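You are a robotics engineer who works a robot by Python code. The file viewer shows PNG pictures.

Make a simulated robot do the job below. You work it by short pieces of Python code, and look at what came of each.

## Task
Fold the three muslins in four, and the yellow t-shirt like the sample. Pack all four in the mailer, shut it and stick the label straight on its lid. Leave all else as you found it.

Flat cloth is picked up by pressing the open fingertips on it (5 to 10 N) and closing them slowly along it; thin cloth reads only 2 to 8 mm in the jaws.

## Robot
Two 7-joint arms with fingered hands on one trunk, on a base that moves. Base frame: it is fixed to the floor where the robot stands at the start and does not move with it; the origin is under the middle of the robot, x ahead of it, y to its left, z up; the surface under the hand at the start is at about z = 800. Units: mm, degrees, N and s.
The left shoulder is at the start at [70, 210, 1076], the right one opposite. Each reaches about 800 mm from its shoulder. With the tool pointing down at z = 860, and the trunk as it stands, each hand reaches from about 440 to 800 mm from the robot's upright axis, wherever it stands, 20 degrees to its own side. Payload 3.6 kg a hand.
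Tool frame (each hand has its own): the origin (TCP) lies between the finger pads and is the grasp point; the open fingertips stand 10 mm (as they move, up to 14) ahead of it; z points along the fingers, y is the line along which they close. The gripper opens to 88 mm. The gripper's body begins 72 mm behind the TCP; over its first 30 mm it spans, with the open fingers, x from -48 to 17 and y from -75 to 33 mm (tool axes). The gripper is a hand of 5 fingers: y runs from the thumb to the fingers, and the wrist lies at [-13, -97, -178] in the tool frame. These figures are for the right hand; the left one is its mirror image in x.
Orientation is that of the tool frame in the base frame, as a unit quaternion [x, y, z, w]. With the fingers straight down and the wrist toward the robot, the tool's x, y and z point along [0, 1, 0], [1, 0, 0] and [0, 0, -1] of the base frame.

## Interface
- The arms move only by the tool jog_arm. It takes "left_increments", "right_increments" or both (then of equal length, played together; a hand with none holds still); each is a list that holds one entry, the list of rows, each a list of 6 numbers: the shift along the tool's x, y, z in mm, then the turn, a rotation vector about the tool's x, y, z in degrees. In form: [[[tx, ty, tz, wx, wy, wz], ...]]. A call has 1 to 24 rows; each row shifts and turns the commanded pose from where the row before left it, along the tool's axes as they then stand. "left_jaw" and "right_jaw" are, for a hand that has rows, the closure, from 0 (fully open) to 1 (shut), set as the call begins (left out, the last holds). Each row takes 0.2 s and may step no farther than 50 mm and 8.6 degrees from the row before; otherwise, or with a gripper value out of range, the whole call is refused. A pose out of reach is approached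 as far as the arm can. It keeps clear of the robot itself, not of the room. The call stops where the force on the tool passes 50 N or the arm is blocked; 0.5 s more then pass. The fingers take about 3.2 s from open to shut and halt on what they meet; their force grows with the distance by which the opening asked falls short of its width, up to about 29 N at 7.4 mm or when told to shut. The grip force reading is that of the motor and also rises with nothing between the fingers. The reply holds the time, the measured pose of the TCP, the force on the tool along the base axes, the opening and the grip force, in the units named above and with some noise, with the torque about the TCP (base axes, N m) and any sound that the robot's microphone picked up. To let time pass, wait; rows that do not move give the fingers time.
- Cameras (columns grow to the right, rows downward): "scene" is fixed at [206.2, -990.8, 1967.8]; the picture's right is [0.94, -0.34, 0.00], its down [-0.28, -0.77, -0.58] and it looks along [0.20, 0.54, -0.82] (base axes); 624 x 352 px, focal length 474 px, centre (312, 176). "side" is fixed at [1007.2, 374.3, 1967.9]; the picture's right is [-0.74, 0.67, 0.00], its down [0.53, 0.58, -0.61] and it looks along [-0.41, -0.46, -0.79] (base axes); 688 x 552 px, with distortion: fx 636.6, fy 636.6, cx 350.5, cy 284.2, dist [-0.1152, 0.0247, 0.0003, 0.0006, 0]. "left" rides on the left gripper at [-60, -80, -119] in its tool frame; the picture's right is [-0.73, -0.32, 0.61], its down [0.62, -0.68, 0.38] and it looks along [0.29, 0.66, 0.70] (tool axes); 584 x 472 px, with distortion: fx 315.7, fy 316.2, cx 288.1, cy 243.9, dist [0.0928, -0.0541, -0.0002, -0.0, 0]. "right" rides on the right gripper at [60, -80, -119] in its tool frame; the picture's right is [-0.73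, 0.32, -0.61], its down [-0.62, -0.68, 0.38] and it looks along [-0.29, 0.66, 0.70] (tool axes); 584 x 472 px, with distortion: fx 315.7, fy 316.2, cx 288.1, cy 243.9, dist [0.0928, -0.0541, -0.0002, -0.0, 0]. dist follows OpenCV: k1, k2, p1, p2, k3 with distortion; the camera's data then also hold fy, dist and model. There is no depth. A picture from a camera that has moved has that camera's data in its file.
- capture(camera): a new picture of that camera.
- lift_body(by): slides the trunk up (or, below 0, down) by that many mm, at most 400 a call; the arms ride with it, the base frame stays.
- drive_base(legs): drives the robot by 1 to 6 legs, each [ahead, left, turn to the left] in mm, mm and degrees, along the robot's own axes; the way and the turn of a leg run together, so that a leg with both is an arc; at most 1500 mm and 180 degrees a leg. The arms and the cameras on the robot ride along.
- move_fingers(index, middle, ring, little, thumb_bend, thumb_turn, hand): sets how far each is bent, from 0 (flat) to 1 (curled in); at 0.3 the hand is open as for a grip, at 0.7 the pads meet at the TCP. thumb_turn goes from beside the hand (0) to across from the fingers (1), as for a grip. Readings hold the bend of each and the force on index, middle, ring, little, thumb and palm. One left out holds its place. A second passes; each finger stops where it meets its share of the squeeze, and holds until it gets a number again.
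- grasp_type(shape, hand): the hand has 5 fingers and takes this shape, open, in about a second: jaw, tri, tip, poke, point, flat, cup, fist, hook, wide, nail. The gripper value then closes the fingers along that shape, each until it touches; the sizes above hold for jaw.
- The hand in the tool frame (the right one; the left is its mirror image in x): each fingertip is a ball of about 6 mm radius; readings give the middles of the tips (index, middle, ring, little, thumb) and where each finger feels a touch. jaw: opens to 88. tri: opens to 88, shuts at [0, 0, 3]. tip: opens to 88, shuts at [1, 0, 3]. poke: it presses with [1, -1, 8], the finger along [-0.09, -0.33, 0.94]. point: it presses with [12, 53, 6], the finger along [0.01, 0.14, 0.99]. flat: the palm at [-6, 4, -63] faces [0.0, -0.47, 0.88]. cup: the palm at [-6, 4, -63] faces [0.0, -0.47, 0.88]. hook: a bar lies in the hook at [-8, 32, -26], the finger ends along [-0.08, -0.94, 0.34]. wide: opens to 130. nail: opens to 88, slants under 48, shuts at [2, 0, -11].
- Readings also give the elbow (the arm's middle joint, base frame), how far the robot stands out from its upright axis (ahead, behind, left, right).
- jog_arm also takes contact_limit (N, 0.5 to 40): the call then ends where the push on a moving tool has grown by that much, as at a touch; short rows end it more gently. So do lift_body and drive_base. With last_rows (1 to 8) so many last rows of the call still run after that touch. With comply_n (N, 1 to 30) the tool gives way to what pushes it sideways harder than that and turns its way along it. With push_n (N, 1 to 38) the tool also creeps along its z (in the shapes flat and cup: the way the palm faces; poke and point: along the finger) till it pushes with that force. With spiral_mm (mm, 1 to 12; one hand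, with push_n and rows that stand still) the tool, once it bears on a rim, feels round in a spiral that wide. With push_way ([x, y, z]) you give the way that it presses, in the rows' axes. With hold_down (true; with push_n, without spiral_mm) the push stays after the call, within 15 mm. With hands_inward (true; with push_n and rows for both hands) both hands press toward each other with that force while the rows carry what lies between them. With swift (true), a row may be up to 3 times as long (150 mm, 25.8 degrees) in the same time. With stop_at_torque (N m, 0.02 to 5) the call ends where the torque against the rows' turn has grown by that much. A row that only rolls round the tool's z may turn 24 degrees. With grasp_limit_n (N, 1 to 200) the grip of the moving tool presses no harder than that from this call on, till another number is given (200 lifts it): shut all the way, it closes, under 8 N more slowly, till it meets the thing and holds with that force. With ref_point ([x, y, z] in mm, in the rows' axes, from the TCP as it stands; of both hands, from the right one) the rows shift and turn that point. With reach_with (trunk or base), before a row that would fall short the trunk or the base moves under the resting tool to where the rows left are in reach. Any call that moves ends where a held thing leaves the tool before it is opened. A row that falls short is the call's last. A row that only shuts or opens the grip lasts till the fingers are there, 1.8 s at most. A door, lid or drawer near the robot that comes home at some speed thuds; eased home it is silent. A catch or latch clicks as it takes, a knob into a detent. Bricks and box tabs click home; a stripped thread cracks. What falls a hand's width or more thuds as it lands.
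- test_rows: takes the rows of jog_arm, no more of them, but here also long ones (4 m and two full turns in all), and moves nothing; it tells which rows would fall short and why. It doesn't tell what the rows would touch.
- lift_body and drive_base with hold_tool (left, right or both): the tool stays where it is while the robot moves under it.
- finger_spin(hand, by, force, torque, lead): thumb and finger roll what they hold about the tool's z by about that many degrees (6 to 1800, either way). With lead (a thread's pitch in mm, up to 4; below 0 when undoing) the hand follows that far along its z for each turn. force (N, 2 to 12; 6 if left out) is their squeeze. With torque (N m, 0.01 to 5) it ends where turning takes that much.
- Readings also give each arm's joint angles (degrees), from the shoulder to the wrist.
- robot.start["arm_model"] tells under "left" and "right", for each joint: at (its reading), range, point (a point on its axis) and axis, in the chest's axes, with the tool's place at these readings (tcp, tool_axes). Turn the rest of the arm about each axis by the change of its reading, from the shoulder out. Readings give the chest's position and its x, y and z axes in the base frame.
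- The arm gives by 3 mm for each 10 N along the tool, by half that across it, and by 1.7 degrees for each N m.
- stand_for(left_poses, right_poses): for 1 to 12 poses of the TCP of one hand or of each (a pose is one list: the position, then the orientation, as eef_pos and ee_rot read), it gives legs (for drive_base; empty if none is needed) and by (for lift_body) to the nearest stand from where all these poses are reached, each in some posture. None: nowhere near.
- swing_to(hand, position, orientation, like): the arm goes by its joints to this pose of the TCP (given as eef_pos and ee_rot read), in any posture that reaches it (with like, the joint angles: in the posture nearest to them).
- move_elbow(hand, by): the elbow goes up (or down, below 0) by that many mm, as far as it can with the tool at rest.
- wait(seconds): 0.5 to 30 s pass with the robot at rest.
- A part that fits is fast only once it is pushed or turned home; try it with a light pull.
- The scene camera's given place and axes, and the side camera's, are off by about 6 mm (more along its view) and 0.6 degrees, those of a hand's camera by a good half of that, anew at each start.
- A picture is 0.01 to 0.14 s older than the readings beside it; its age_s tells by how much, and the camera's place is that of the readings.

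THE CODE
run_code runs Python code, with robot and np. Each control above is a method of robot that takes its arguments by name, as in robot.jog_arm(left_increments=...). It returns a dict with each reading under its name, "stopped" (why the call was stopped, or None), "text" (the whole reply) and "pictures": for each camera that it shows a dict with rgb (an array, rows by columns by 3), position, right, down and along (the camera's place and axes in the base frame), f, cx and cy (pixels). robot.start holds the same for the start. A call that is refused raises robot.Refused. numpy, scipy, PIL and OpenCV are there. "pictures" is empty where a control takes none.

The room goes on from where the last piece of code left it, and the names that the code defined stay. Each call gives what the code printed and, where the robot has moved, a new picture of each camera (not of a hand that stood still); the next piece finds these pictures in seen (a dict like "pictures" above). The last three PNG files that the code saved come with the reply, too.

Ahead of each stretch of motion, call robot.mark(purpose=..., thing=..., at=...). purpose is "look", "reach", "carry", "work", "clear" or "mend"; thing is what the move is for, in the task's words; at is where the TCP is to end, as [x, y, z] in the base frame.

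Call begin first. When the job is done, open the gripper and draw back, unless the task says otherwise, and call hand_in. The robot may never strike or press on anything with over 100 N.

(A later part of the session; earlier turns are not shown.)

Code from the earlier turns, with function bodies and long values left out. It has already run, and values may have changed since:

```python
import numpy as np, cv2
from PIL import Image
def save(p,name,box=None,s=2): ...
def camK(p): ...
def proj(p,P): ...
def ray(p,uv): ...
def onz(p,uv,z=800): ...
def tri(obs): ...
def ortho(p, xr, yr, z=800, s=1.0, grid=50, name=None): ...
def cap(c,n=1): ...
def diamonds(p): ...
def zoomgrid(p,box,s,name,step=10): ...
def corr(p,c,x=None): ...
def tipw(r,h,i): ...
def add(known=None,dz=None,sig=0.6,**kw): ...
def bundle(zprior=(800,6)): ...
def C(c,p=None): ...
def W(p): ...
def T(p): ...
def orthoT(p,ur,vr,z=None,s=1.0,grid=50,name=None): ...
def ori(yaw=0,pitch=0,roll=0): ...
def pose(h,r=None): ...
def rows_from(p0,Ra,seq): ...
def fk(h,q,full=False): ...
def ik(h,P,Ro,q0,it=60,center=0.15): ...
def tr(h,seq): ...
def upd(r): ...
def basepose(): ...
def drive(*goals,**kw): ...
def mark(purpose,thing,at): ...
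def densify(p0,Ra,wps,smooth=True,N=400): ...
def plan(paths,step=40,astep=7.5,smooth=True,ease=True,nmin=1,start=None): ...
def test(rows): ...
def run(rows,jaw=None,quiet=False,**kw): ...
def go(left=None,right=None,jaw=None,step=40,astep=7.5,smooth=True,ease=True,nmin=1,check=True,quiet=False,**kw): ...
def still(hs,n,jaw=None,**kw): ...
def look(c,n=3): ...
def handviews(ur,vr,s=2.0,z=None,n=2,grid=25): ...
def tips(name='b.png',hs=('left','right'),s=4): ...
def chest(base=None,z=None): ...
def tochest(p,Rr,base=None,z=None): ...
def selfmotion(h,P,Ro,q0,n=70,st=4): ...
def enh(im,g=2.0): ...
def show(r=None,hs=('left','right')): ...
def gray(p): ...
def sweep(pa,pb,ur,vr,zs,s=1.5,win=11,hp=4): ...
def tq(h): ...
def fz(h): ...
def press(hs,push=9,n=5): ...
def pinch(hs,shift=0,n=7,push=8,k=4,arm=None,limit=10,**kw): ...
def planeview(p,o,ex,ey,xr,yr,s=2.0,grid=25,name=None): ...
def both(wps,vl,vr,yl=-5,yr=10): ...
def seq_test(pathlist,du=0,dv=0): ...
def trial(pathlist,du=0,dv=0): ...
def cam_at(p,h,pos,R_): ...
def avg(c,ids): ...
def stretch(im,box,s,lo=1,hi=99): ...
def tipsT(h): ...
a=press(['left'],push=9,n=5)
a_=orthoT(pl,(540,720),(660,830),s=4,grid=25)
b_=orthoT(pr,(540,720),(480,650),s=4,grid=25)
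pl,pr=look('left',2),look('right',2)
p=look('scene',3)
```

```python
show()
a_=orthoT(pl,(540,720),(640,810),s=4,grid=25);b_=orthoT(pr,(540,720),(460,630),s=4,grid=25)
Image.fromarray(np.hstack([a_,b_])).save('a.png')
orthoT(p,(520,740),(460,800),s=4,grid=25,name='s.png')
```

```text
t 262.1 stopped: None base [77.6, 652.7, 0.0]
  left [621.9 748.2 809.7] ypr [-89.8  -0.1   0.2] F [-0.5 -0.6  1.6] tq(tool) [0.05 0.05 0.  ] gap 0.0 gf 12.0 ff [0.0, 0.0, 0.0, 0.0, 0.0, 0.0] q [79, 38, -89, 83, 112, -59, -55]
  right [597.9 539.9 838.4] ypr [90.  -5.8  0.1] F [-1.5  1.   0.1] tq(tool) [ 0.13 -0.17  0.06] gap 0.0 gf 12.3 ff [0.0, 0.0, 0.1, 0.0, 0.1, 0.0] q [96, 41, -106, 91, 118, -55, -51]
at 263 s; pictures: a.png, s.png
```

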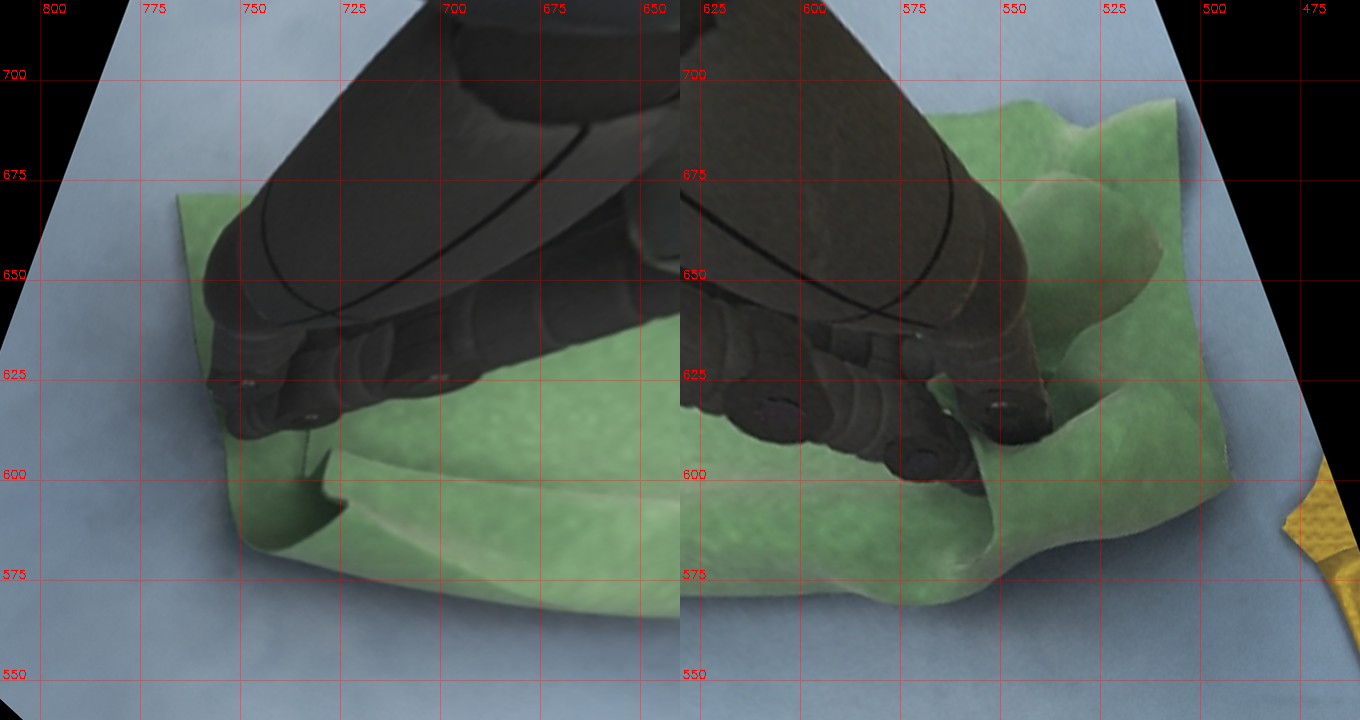

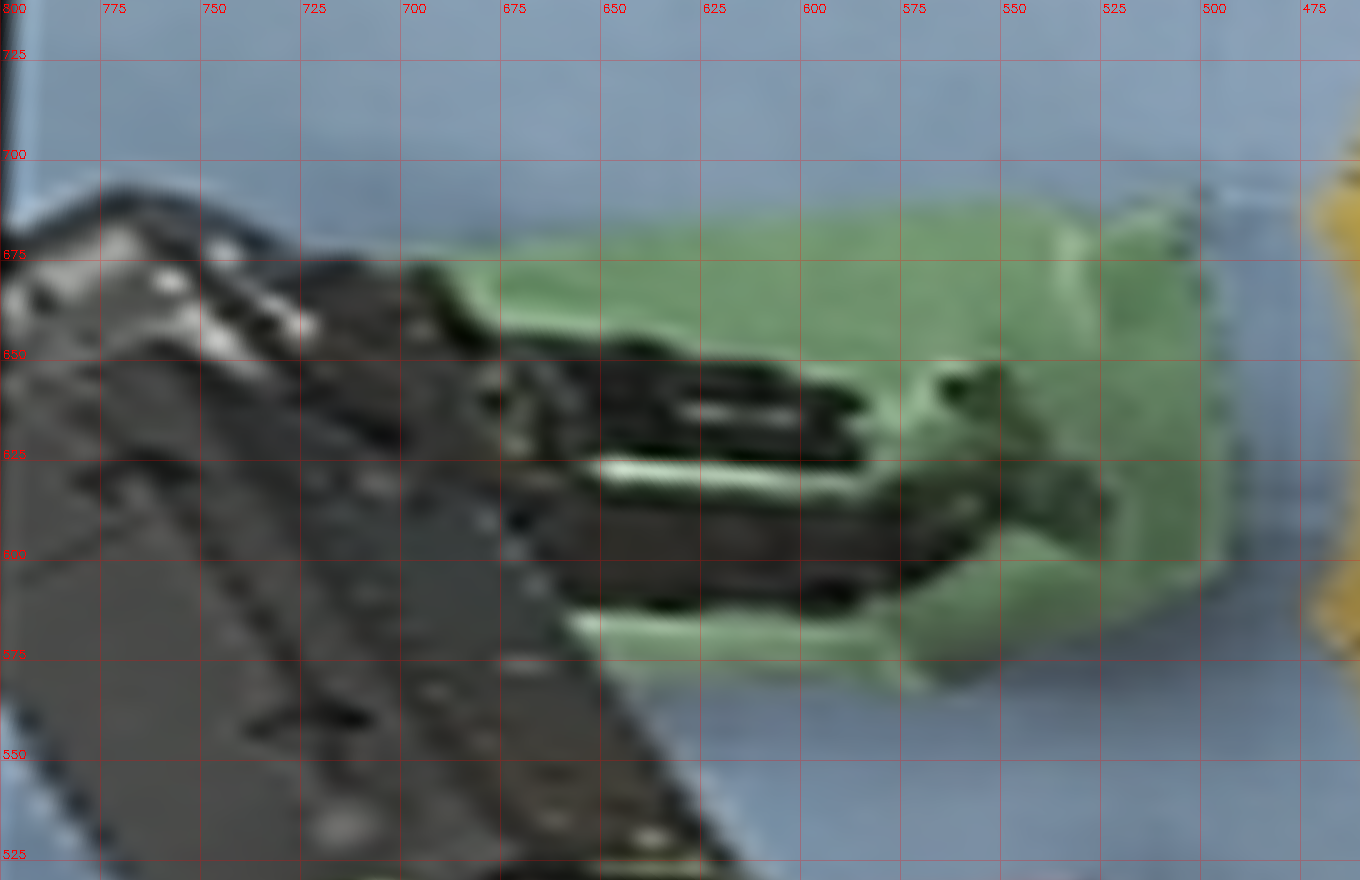

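```python
mark('mend','green muslin lower corners',[647,752,812])
r=go(left=[([622,748,808],ori(-90,0))],right=[([572,546,836],ori(90,-4))],step=12,quiet=True)
r=still(['right'],4,jaw=0.63,quiet=True)
rows=plan({'left':[([624,750,840],ori(-80,0)),([640,752,850],ori(-35,0)),([647,752,838],ori(4,0))],'right':[([574,544,868],ori(80,0)),([630,528,870],ori(40,0)),([666,518,838],ori(6,0))]},step=36,astep=8)
if test(rows):
    r=run(rows,jaw={'left':0.63})
    pl,pr=handviews((540,740),(470,800),s=2.4)
    save(np.hstack([pl['rgb'],pr['rgb']]),'b.png',None,1.4)
```

```text
t 270.4 stopped: None base [77.6, 652.7, 0.0]
  left [647.1 752.9 836.3] ypr [ 4.1  0.1 -0.1] F [-0.2 -0.2  0.1] tq(tool) [-0.02  0.01  0.  ] gap 32.5 gf 0.0 ff [0.0, 0.0, 0.1, 0.1, 0.0, 0.0] q [90, 35, -101, 104, 50, -72, 83]
  right [666.  518.3 838.1] ypr [6.2 0.3 0. ] F [-1.3  0.2  0.3] tq(tool) [-0.13 -0.07  0.03] gap 32.9 gf 0.1 ff [0.0, 0.0, 0.1, 0.0, 0.0, 0.0] q [107, 36, -123, 102, 59, -48, 76]
at 270 s; pictures: scene, right, left, side, a.png, b.png
```

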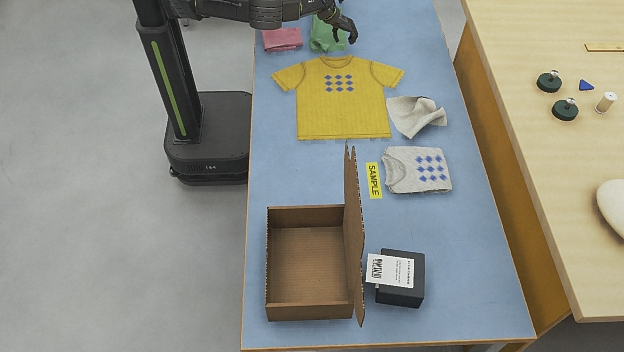

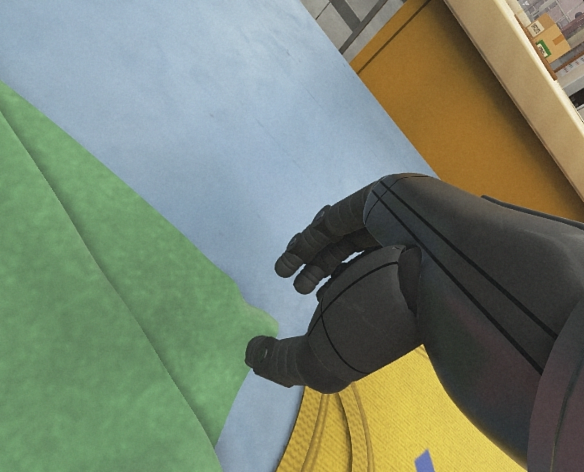

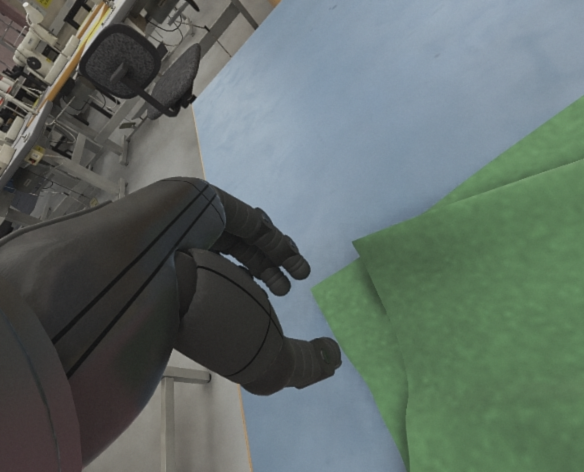

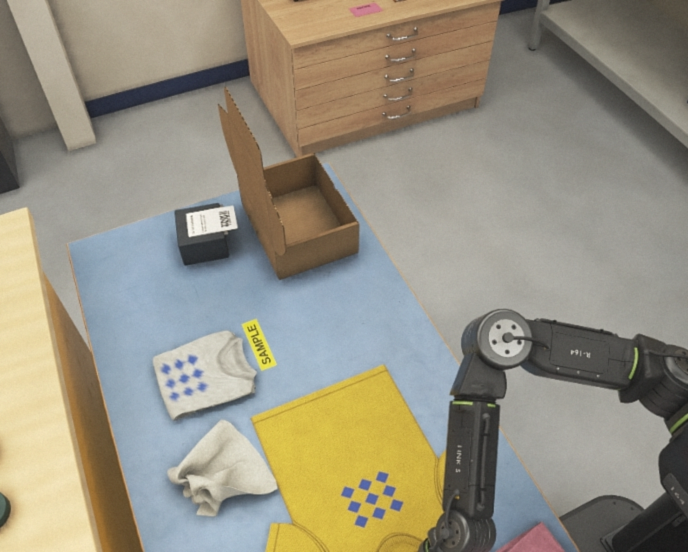

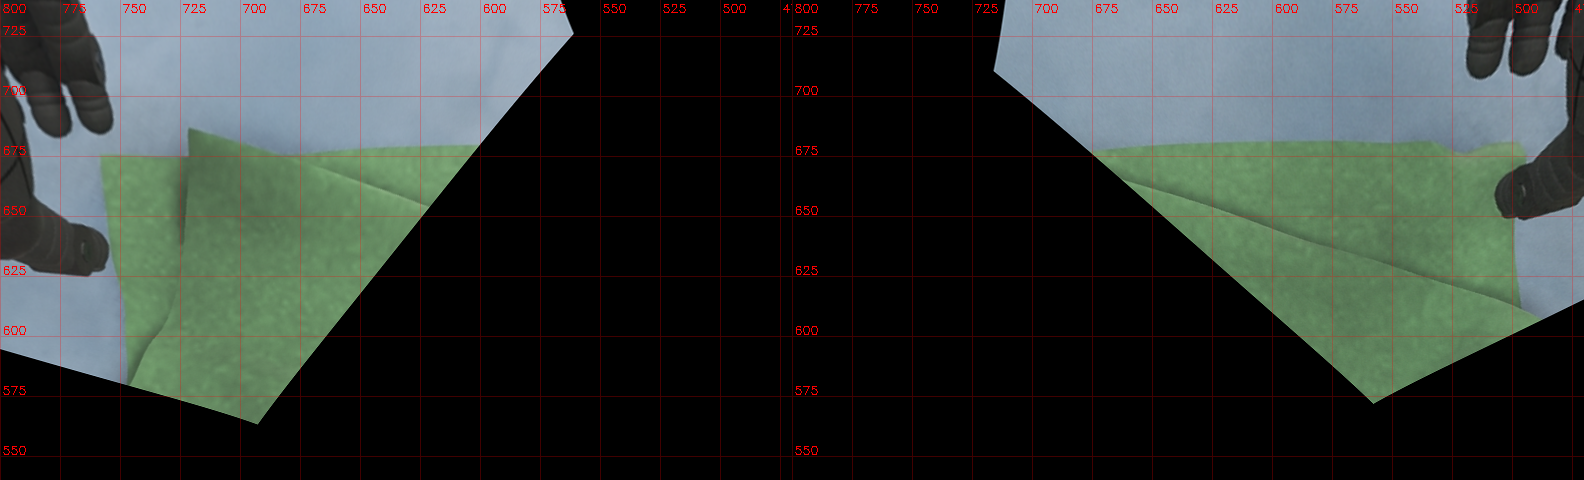

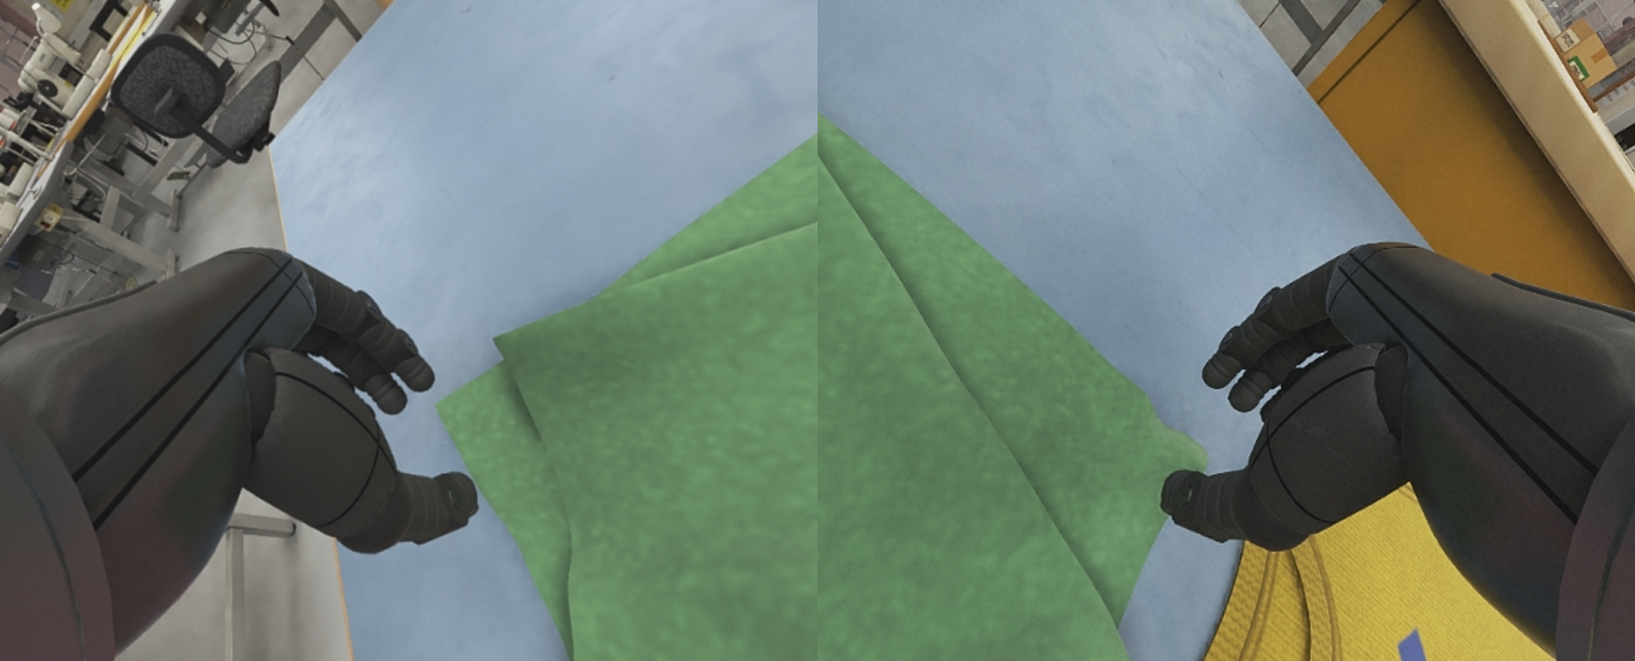

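```python
r=go(left=[([649,742,816],ori(4,0))],right=[([654,512,816],ori(2,0))],step=14,quiet=True)
a=press(['left','right'],push=10)
tips('t.png')
```

```text
t 273.3 stopped: None base [77.6, 652.7, 0.0]
  left [649.  742.3 810.2] ypr [ 4.1  0.3 -0.1] F [-0.2  1.  10.4] tq(tool) [ 0.12 -0.07  0.05] gap 32.9 gf 0.1 ff [0.1, 0.0, 0.0, 0.1, 0.0, 0.0] q [87, 32, -101, 101, 47, -70, 85]
  right [653.7 512.5 811. ] ypr [1.8 0.1 0.1] F [-1.   0.1 10.2] tq(tool) [ 0.02 -0.03  0.04] gap 31.8 gf 0.0 ff [0.1, 0.0, 0.1, 0.1, 0.1, 0.0] q [103, 37, -123, 103, 54, -51, 84]
left push 10.3 arm toward fingers -17.7 half span 22.4
right push 9.7 arm toward fingers -6.6 half span 21.9
at 273 s; pictures: scene, right, left, side, t.png
```

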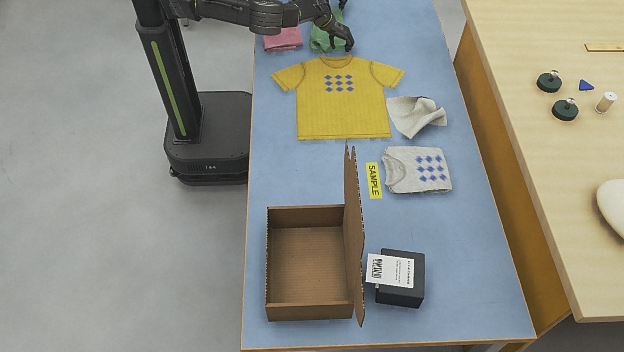

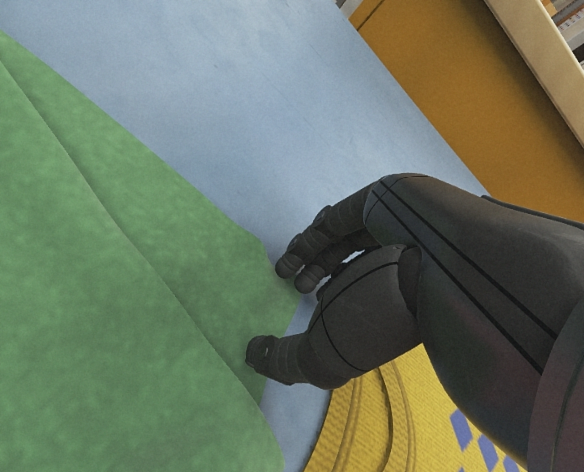

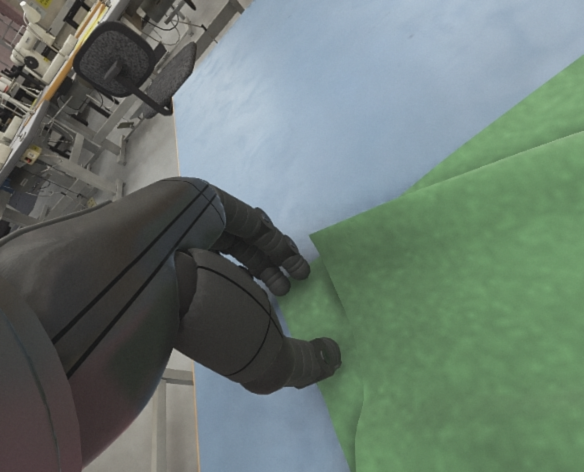

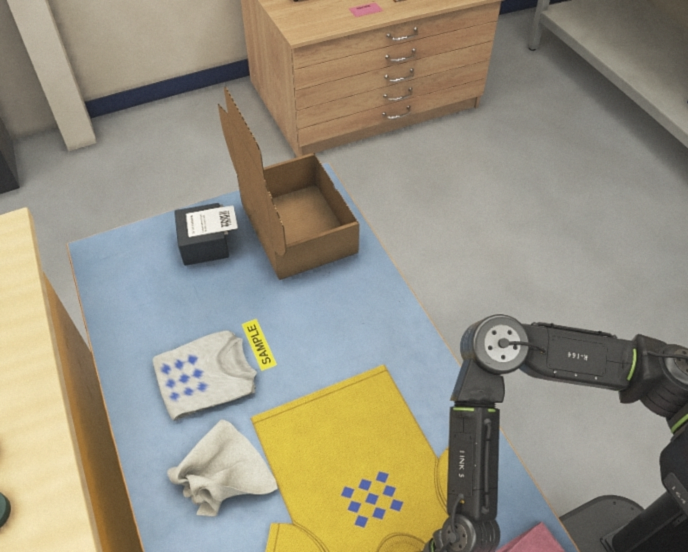

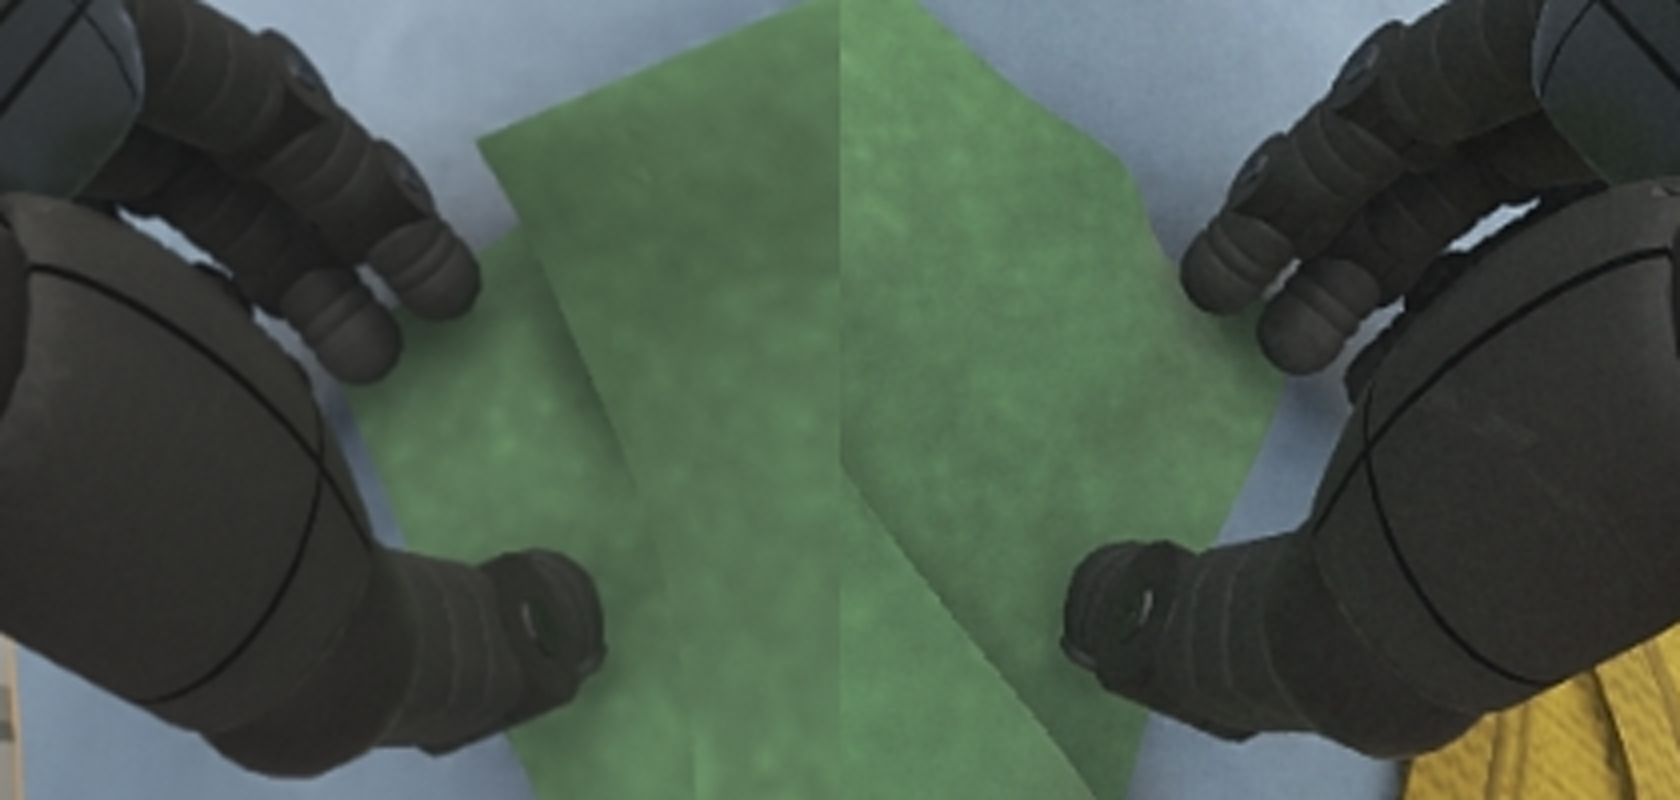

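```python
r=pinch(['left','right'],shift=0,push=10,n=9,limit=12,arm=a)
tips('t.png')
mark('mend','green muslin',[650,745,860])
r=go(left=[([649,742,822],ori(4,0)),([645,744,862],ori(2,2))],right=[([654,512,822],ori(2,0)),([648,516,862],ori(4,2))],step=14)
pl,pr=look('left',2),look('right',2)
save(np.hstack([pl['rgb'],pr['rgb']]),'b.png',None,1.4)
```

```text
t 275.7 stopped: None base [77.6, 652.7, 0.0]
  left [649.2 742.3 808.7] ypr [ 4.1 -0.1 -0.1] F [-0.1 -0.   8.1] tq(tool) [-0.02  0.    0.02] gap 1.8 gf 12.8 ff [0.1, 0.1, 0.1, 0.0, 0.1, 0.1] q [87, 32, -101, 101, 47, -70, 84]
  right [653.4 512.6 811.2] ypr [ 1.7 -0.2  0.1] F [-2.3  0.2  8.2] tq(tool) [-0.09 -0.18  0.08] gap 0.0 gf 12.1 ff [0.1, 0.1, 0.0, 0.0, 0.0, 0.1] q [103, 37, -123, 103, 54, -51, 84]
t 277.8 stopped: None base [77.6, 652.7, 0.0]
  left [645.2 743.6 858.3] ypr [1.8 1.4 0.2] F [-0.3  0.2  0.5] tq(tool) [ 0.01 -0.04  0.05] gap 0.0 gf 12.0 ff [0.0, 0.0, 0.0, 0.1, 0.0, 0.1] q [95, 34, -103, 106, 52, -71, 83]
  right [648.9 515.6 857.4] ypr [ 4.2  1.7 -0. ] F [-0.6  0.3 -0.4] tq(tool) [-0.07 -0.05  0.06] gap 0.0 gf 11.8 ff [0.0, 0.0, 0.1, 0.0, 0.1, 0.0] q [110, 39, -122, 108, 57, -53, 80]
at 278 s; pictures: scene, right, left, side, t.png, b.png
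```

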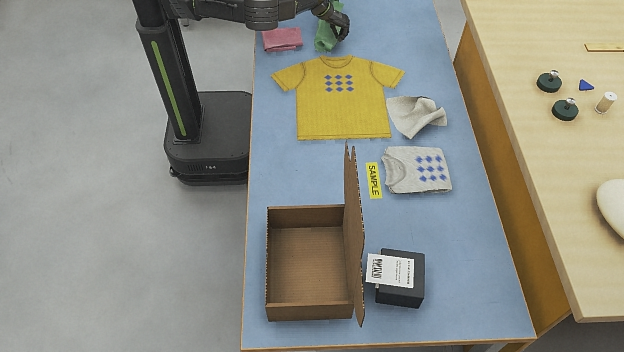

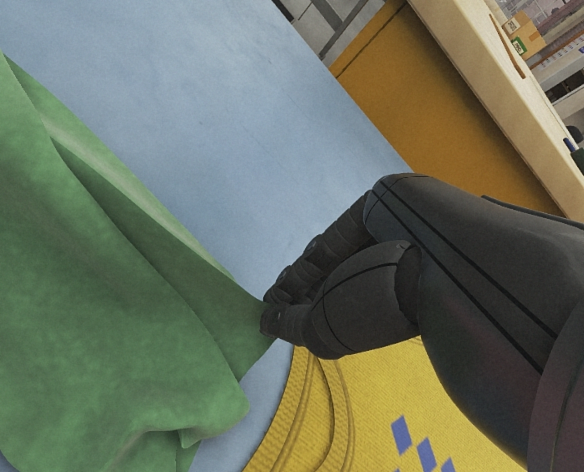

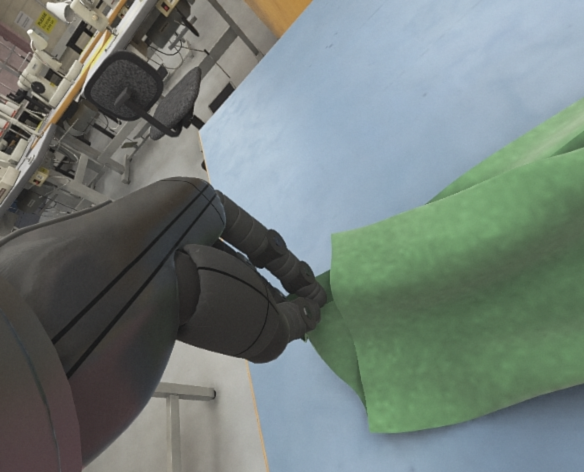

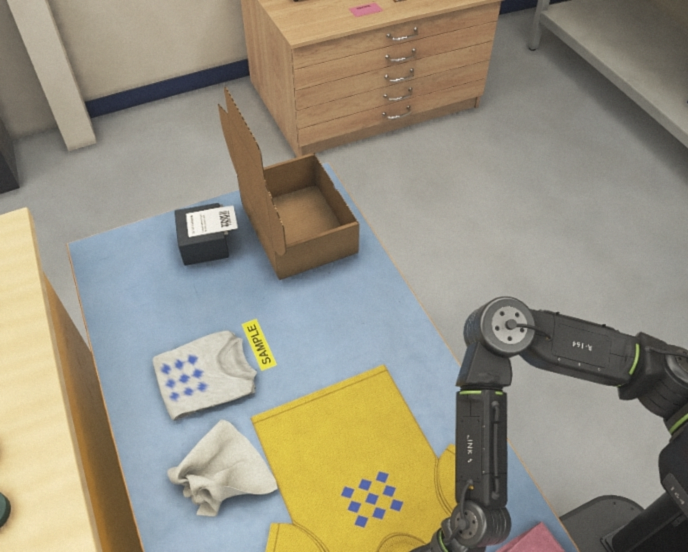

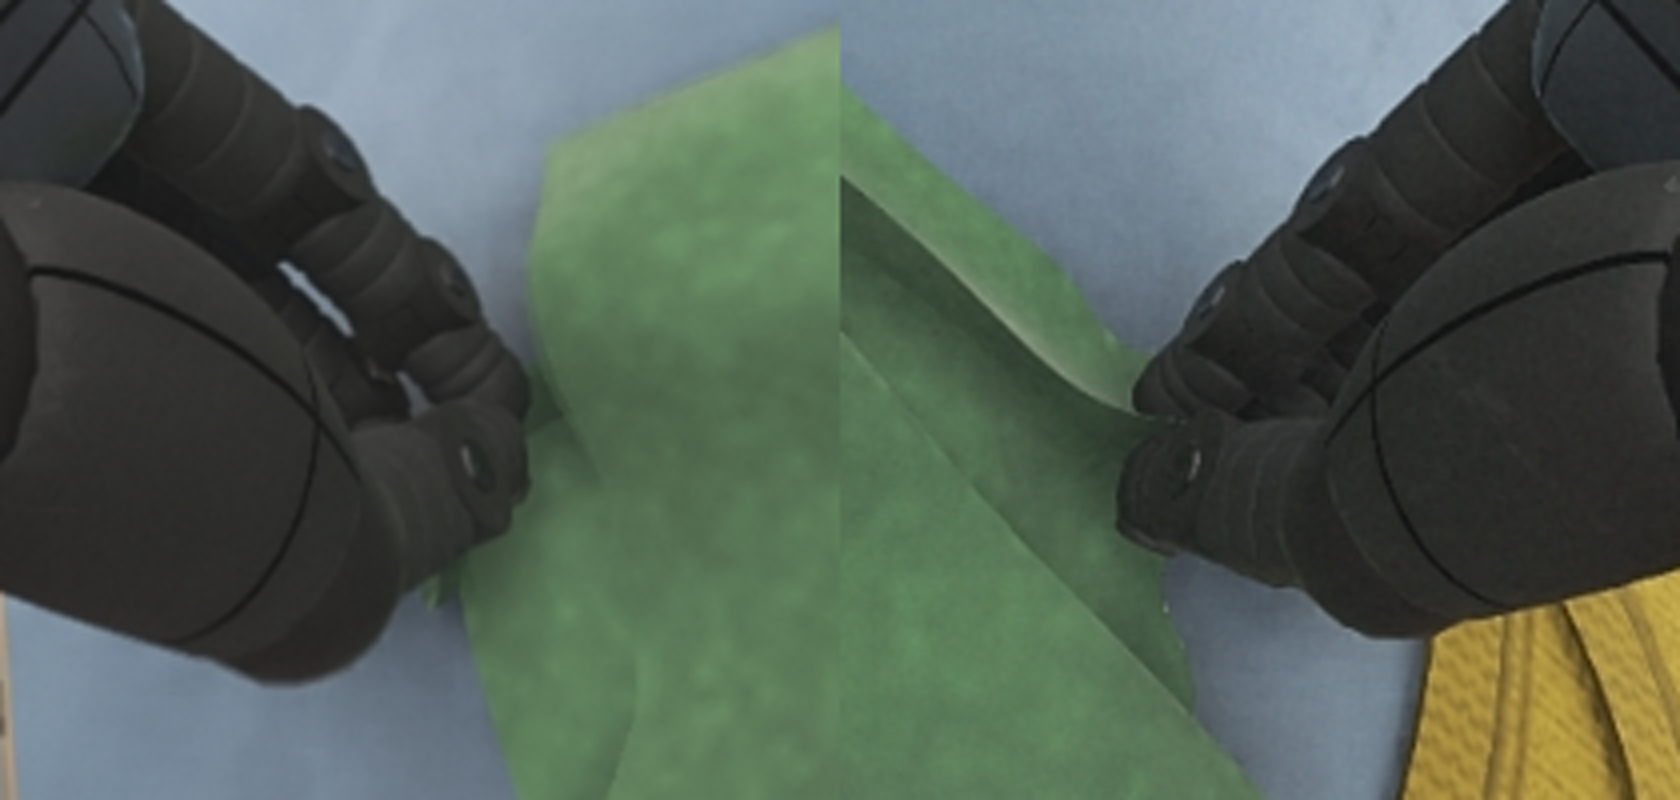

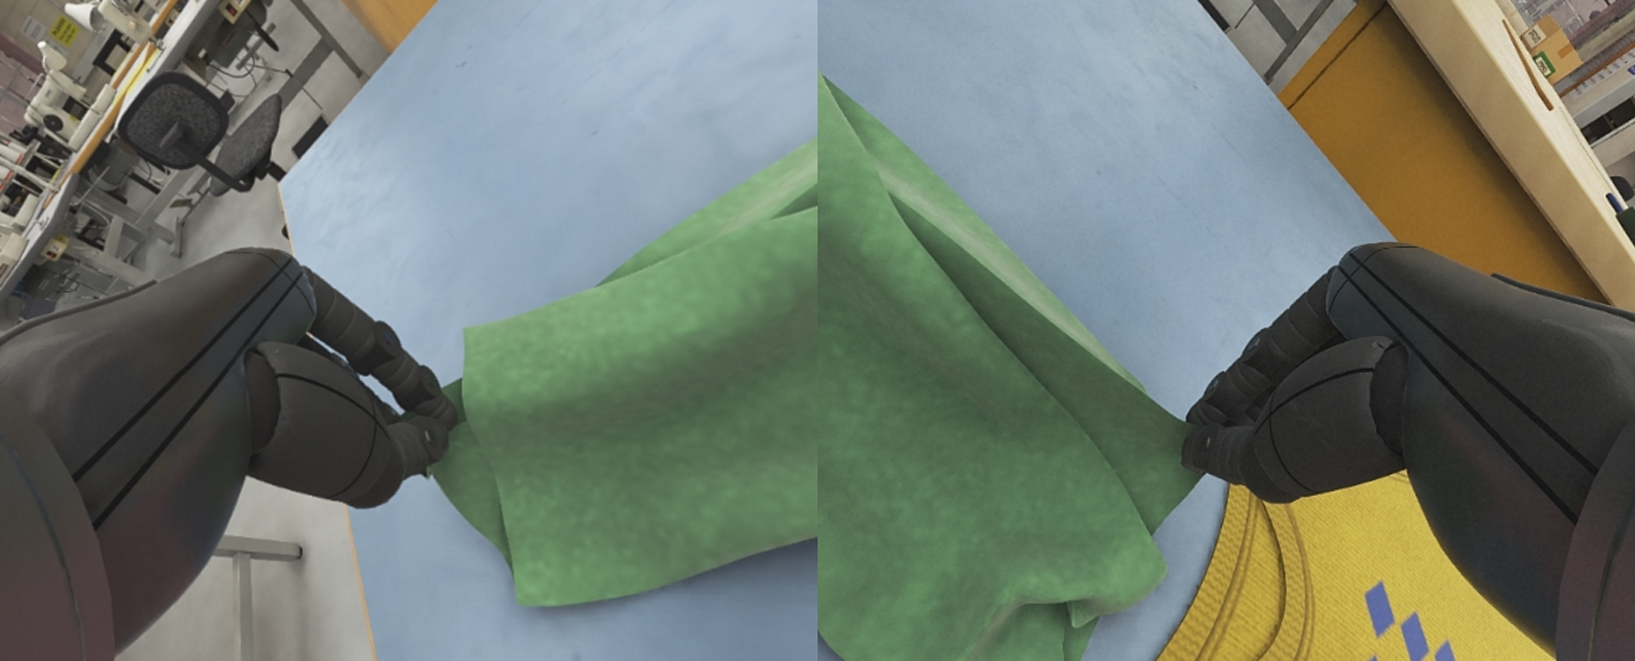

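```python
L=[([650,760,960],ori(-4,8)),([685,780,1075],ori(-5,18))]
Rg=[([650,531,960],ori(7,8)),([685,551,1075],ori(8,18))]
rows=plan({'left':L,'right':Rg},step=30)
if test(rows):
    mark('mend','green muslin',[685,780,1075])
    r=run(rows)
    p=look('scene',3);save(p,'s.png',(260,0,400,70),8)
    pl,pr=look('left',2),look('right',2)
    save(np.hstack([pl['rgb'],pr['rgb']]),'a.png',None,1.4)
```

```text
t 284.9 stopped: None base [77.6, 652.7, 0.0]
  left [ 684.3  781.2 1075.1] ypr [-4.6 18.2 -0.4] F [-1.1 -0.9  1.2] tq(tool) [-0.01  0.13 -0.07] gap 0.0 gf 11.6 ff [0.1, 0.0, 0.0, 0.0, 0.1, 0.1] q [112, 42, -92, 104, 61, -69, 64]
  right [ 684.7  552.5 1075.2] ypr [ 8.1 18.1 -0.2] F [-0.9 -0.1  0. ] tq(tool) [-0.06  0.02  0.03] gap 0.0 gf 12.0 ff [0.0, 0.0, 0.1, 0.0, 0.1, 0.1] q [127, 37, -112, 103, 69, -57, 69]
at 286 s; pictures: scene, right, left, side, s.png, a.png
```

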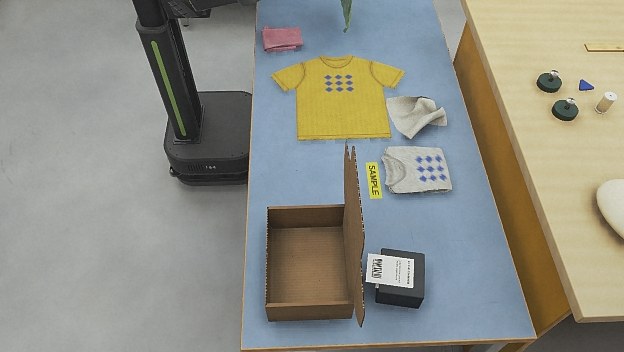

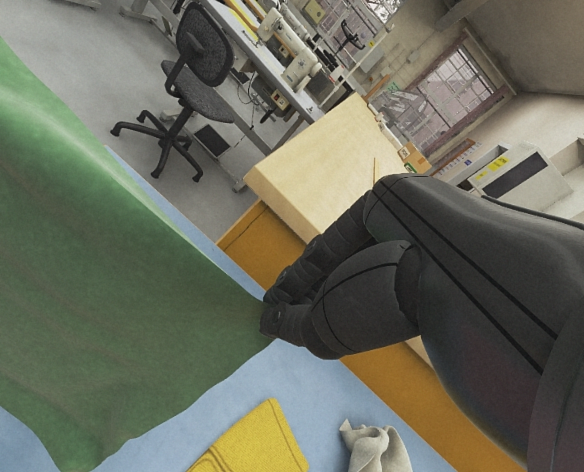

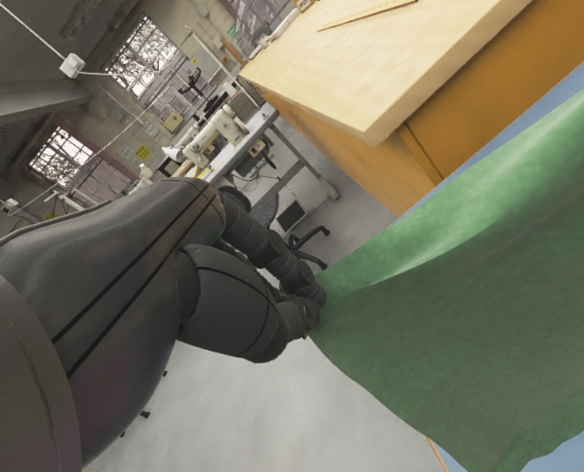

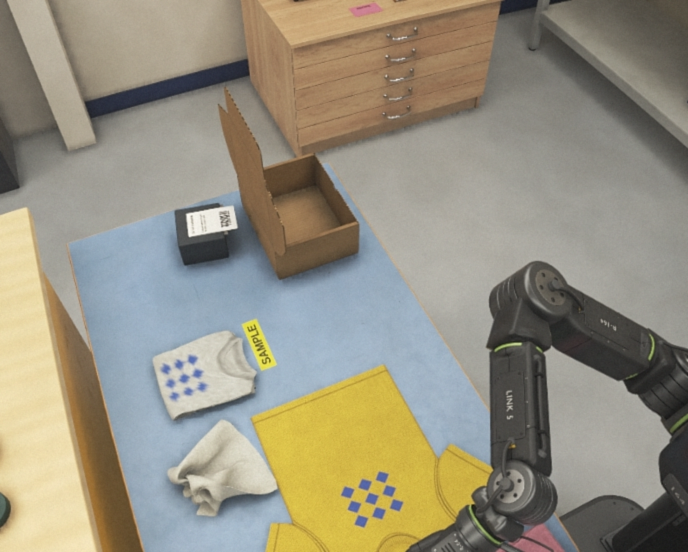

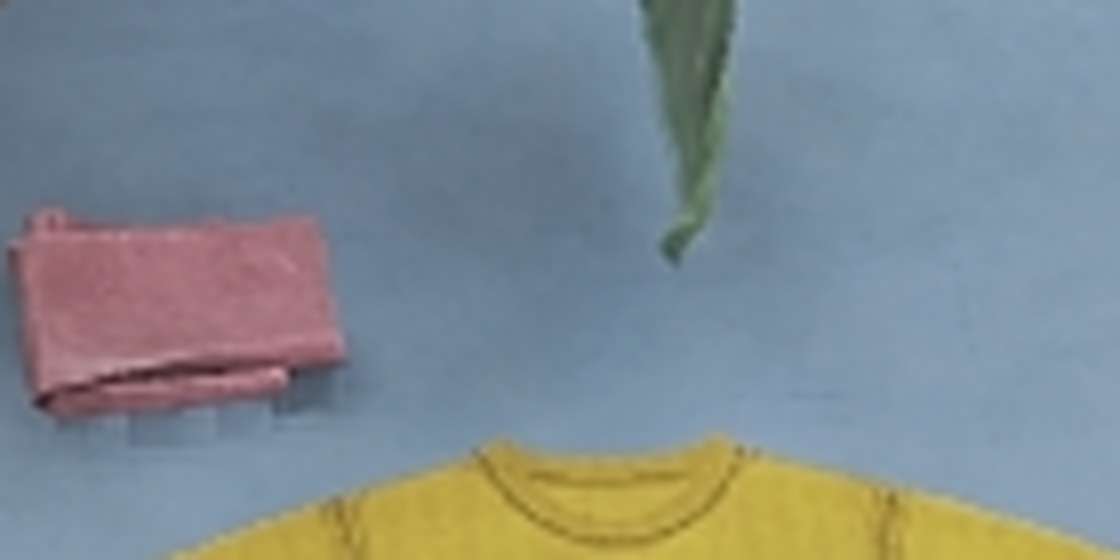

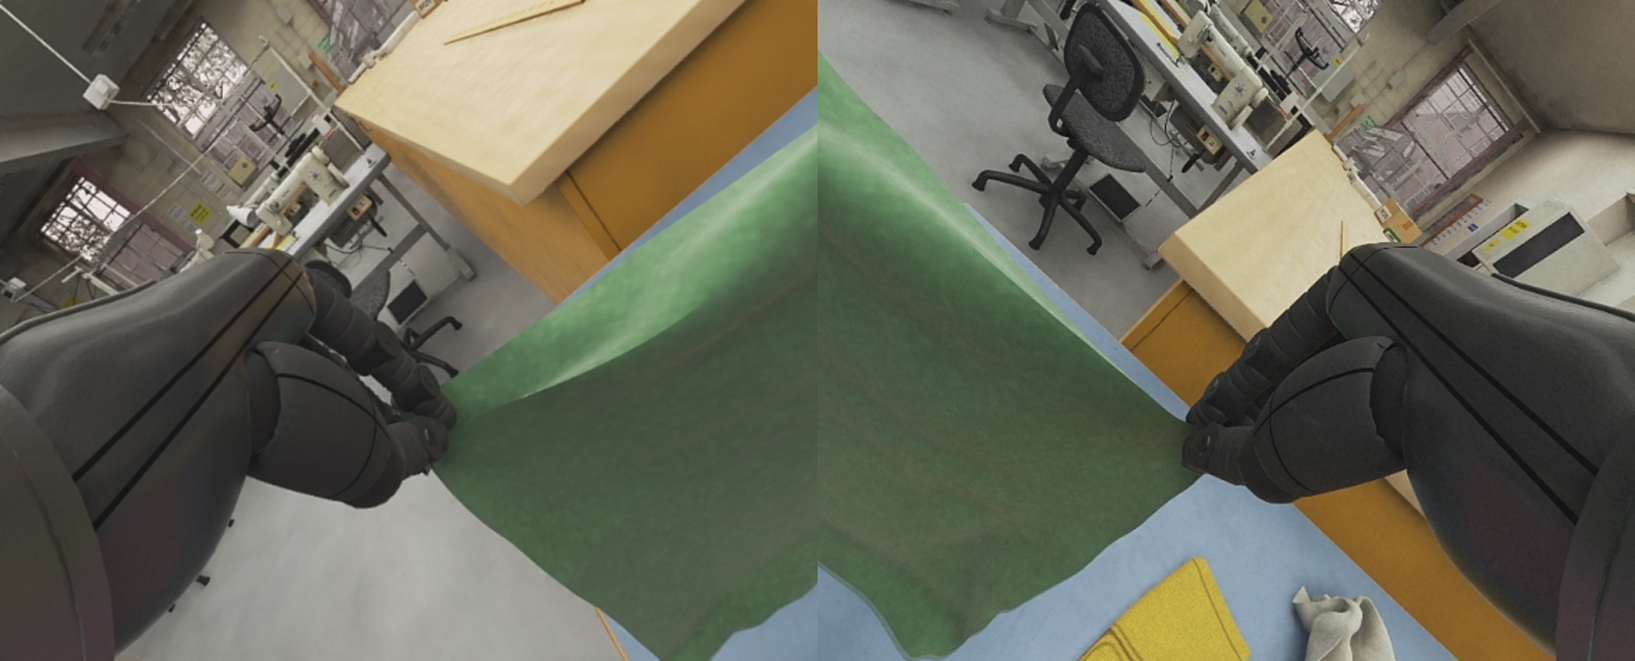

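```python
pl,pr,p=look('left',5),look('right',5),look('scene',5)
Image.fromarray(np.hstack([stretch(pl['rgb'],(400,340,584,472),4),stretch(pr['rgb'],(0,340,184,472),4)])).save('a.png')
Image.fromarray(stretch(p['rgb'],(330,0,362,40),20)).save('s.png')
for px in [(344.3,33.3)]:
    C_,v_=ray(p,px);C_=T(C_);v_=T(v_[0])
    for vv in (535,545,555): print((C_+v_*(vv-C_[1])/v_[1]).round())
for px in [(62,468),(85,468),(100,465)]:
    X,e=tri([(pr,px),(p,(344.3,33.3))]);print(px,T(X).round(),e)
```

```text
[671. 535. 844.]
[672. 545. 837.]
[673. 555. 829.]
(62, 468) [673. 554. 830.] [0.2, 0.2]
(85, 468) [675. 541. 841.] [3.1, 3.1]
(100, 465) [676. 534. 848.] [5.7, 5.7]
at 291 s; pictures: a.png, s.png
```

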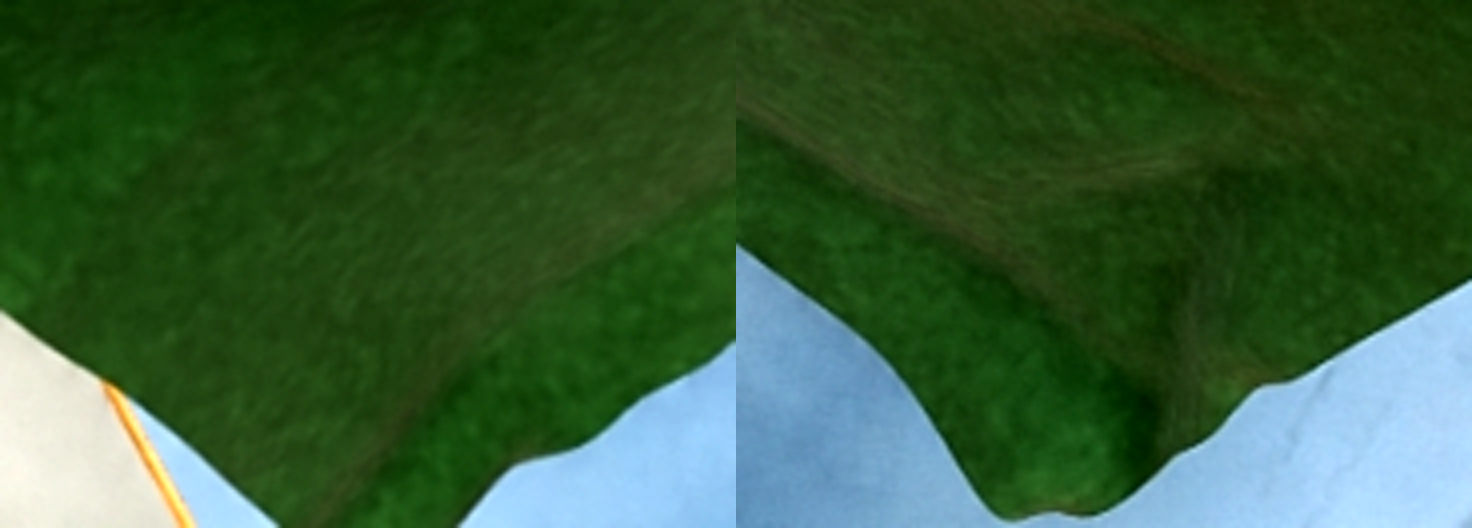

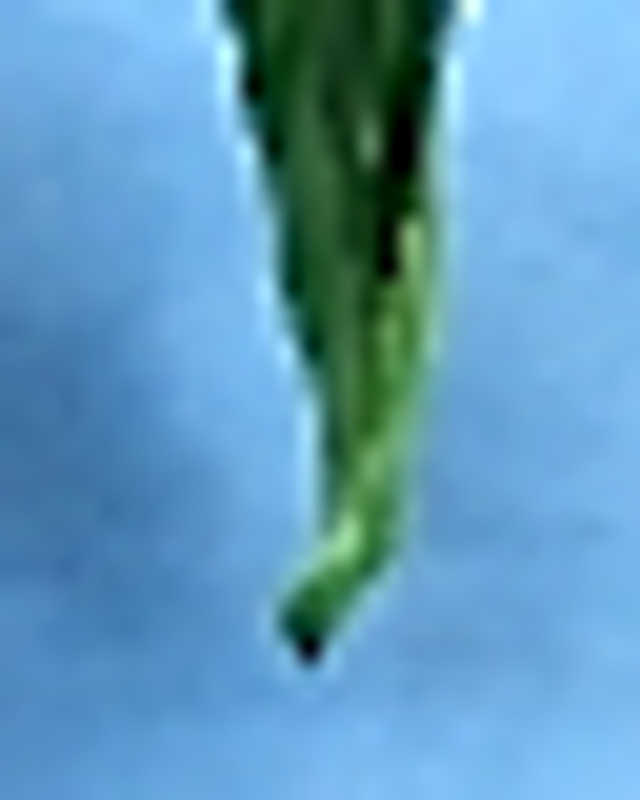

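```python
rows=plan(both([(630,1073,15),(586,1062,10),(590,1048,9),(638,1003,8),(715,938,8)],783,548,-5,8),step=18)
if test(rows):
    mark('work','green muslin first fold',[715,783,938])
    r=run(rows)
    p=look('scene',3);orthoT(p,(480,800),(480,840),s=2.5,grid=25,name='b.png')
    pl,pr=handviews((520,800),(480,860),s=1.8)
```

```text
t 299.5 stopped: None base [77.6, 652.7, 0.0]
  left [714.8 783.1 937.3] ypr [-5.   7.9  0.1] F [-0.6 -2.1  0.6] tq(tool) [ 0.    0.12 -0.08] gap 0.0 gf 12.0 ff [0.1, 0.0, 0.0, 0.0, 0.1, 0.1] q [109, 36, -111, 95, 63, -54, 67]
  right [715.4 547.8 937.9] ypr [7.8 7.8 0.2] F [-1.1  0.8  0.7] tq(tool) [-0.05 -0.    0.02] gap 0.0 gf 11.8 ff [0.0, 0.0, 0.1, 0.0, 0.0, 0.0] q [113, 32, -117, 94, 66, -50, 68]
at 301 s; pictures: scene, right, left, side, b.png, a.png
```

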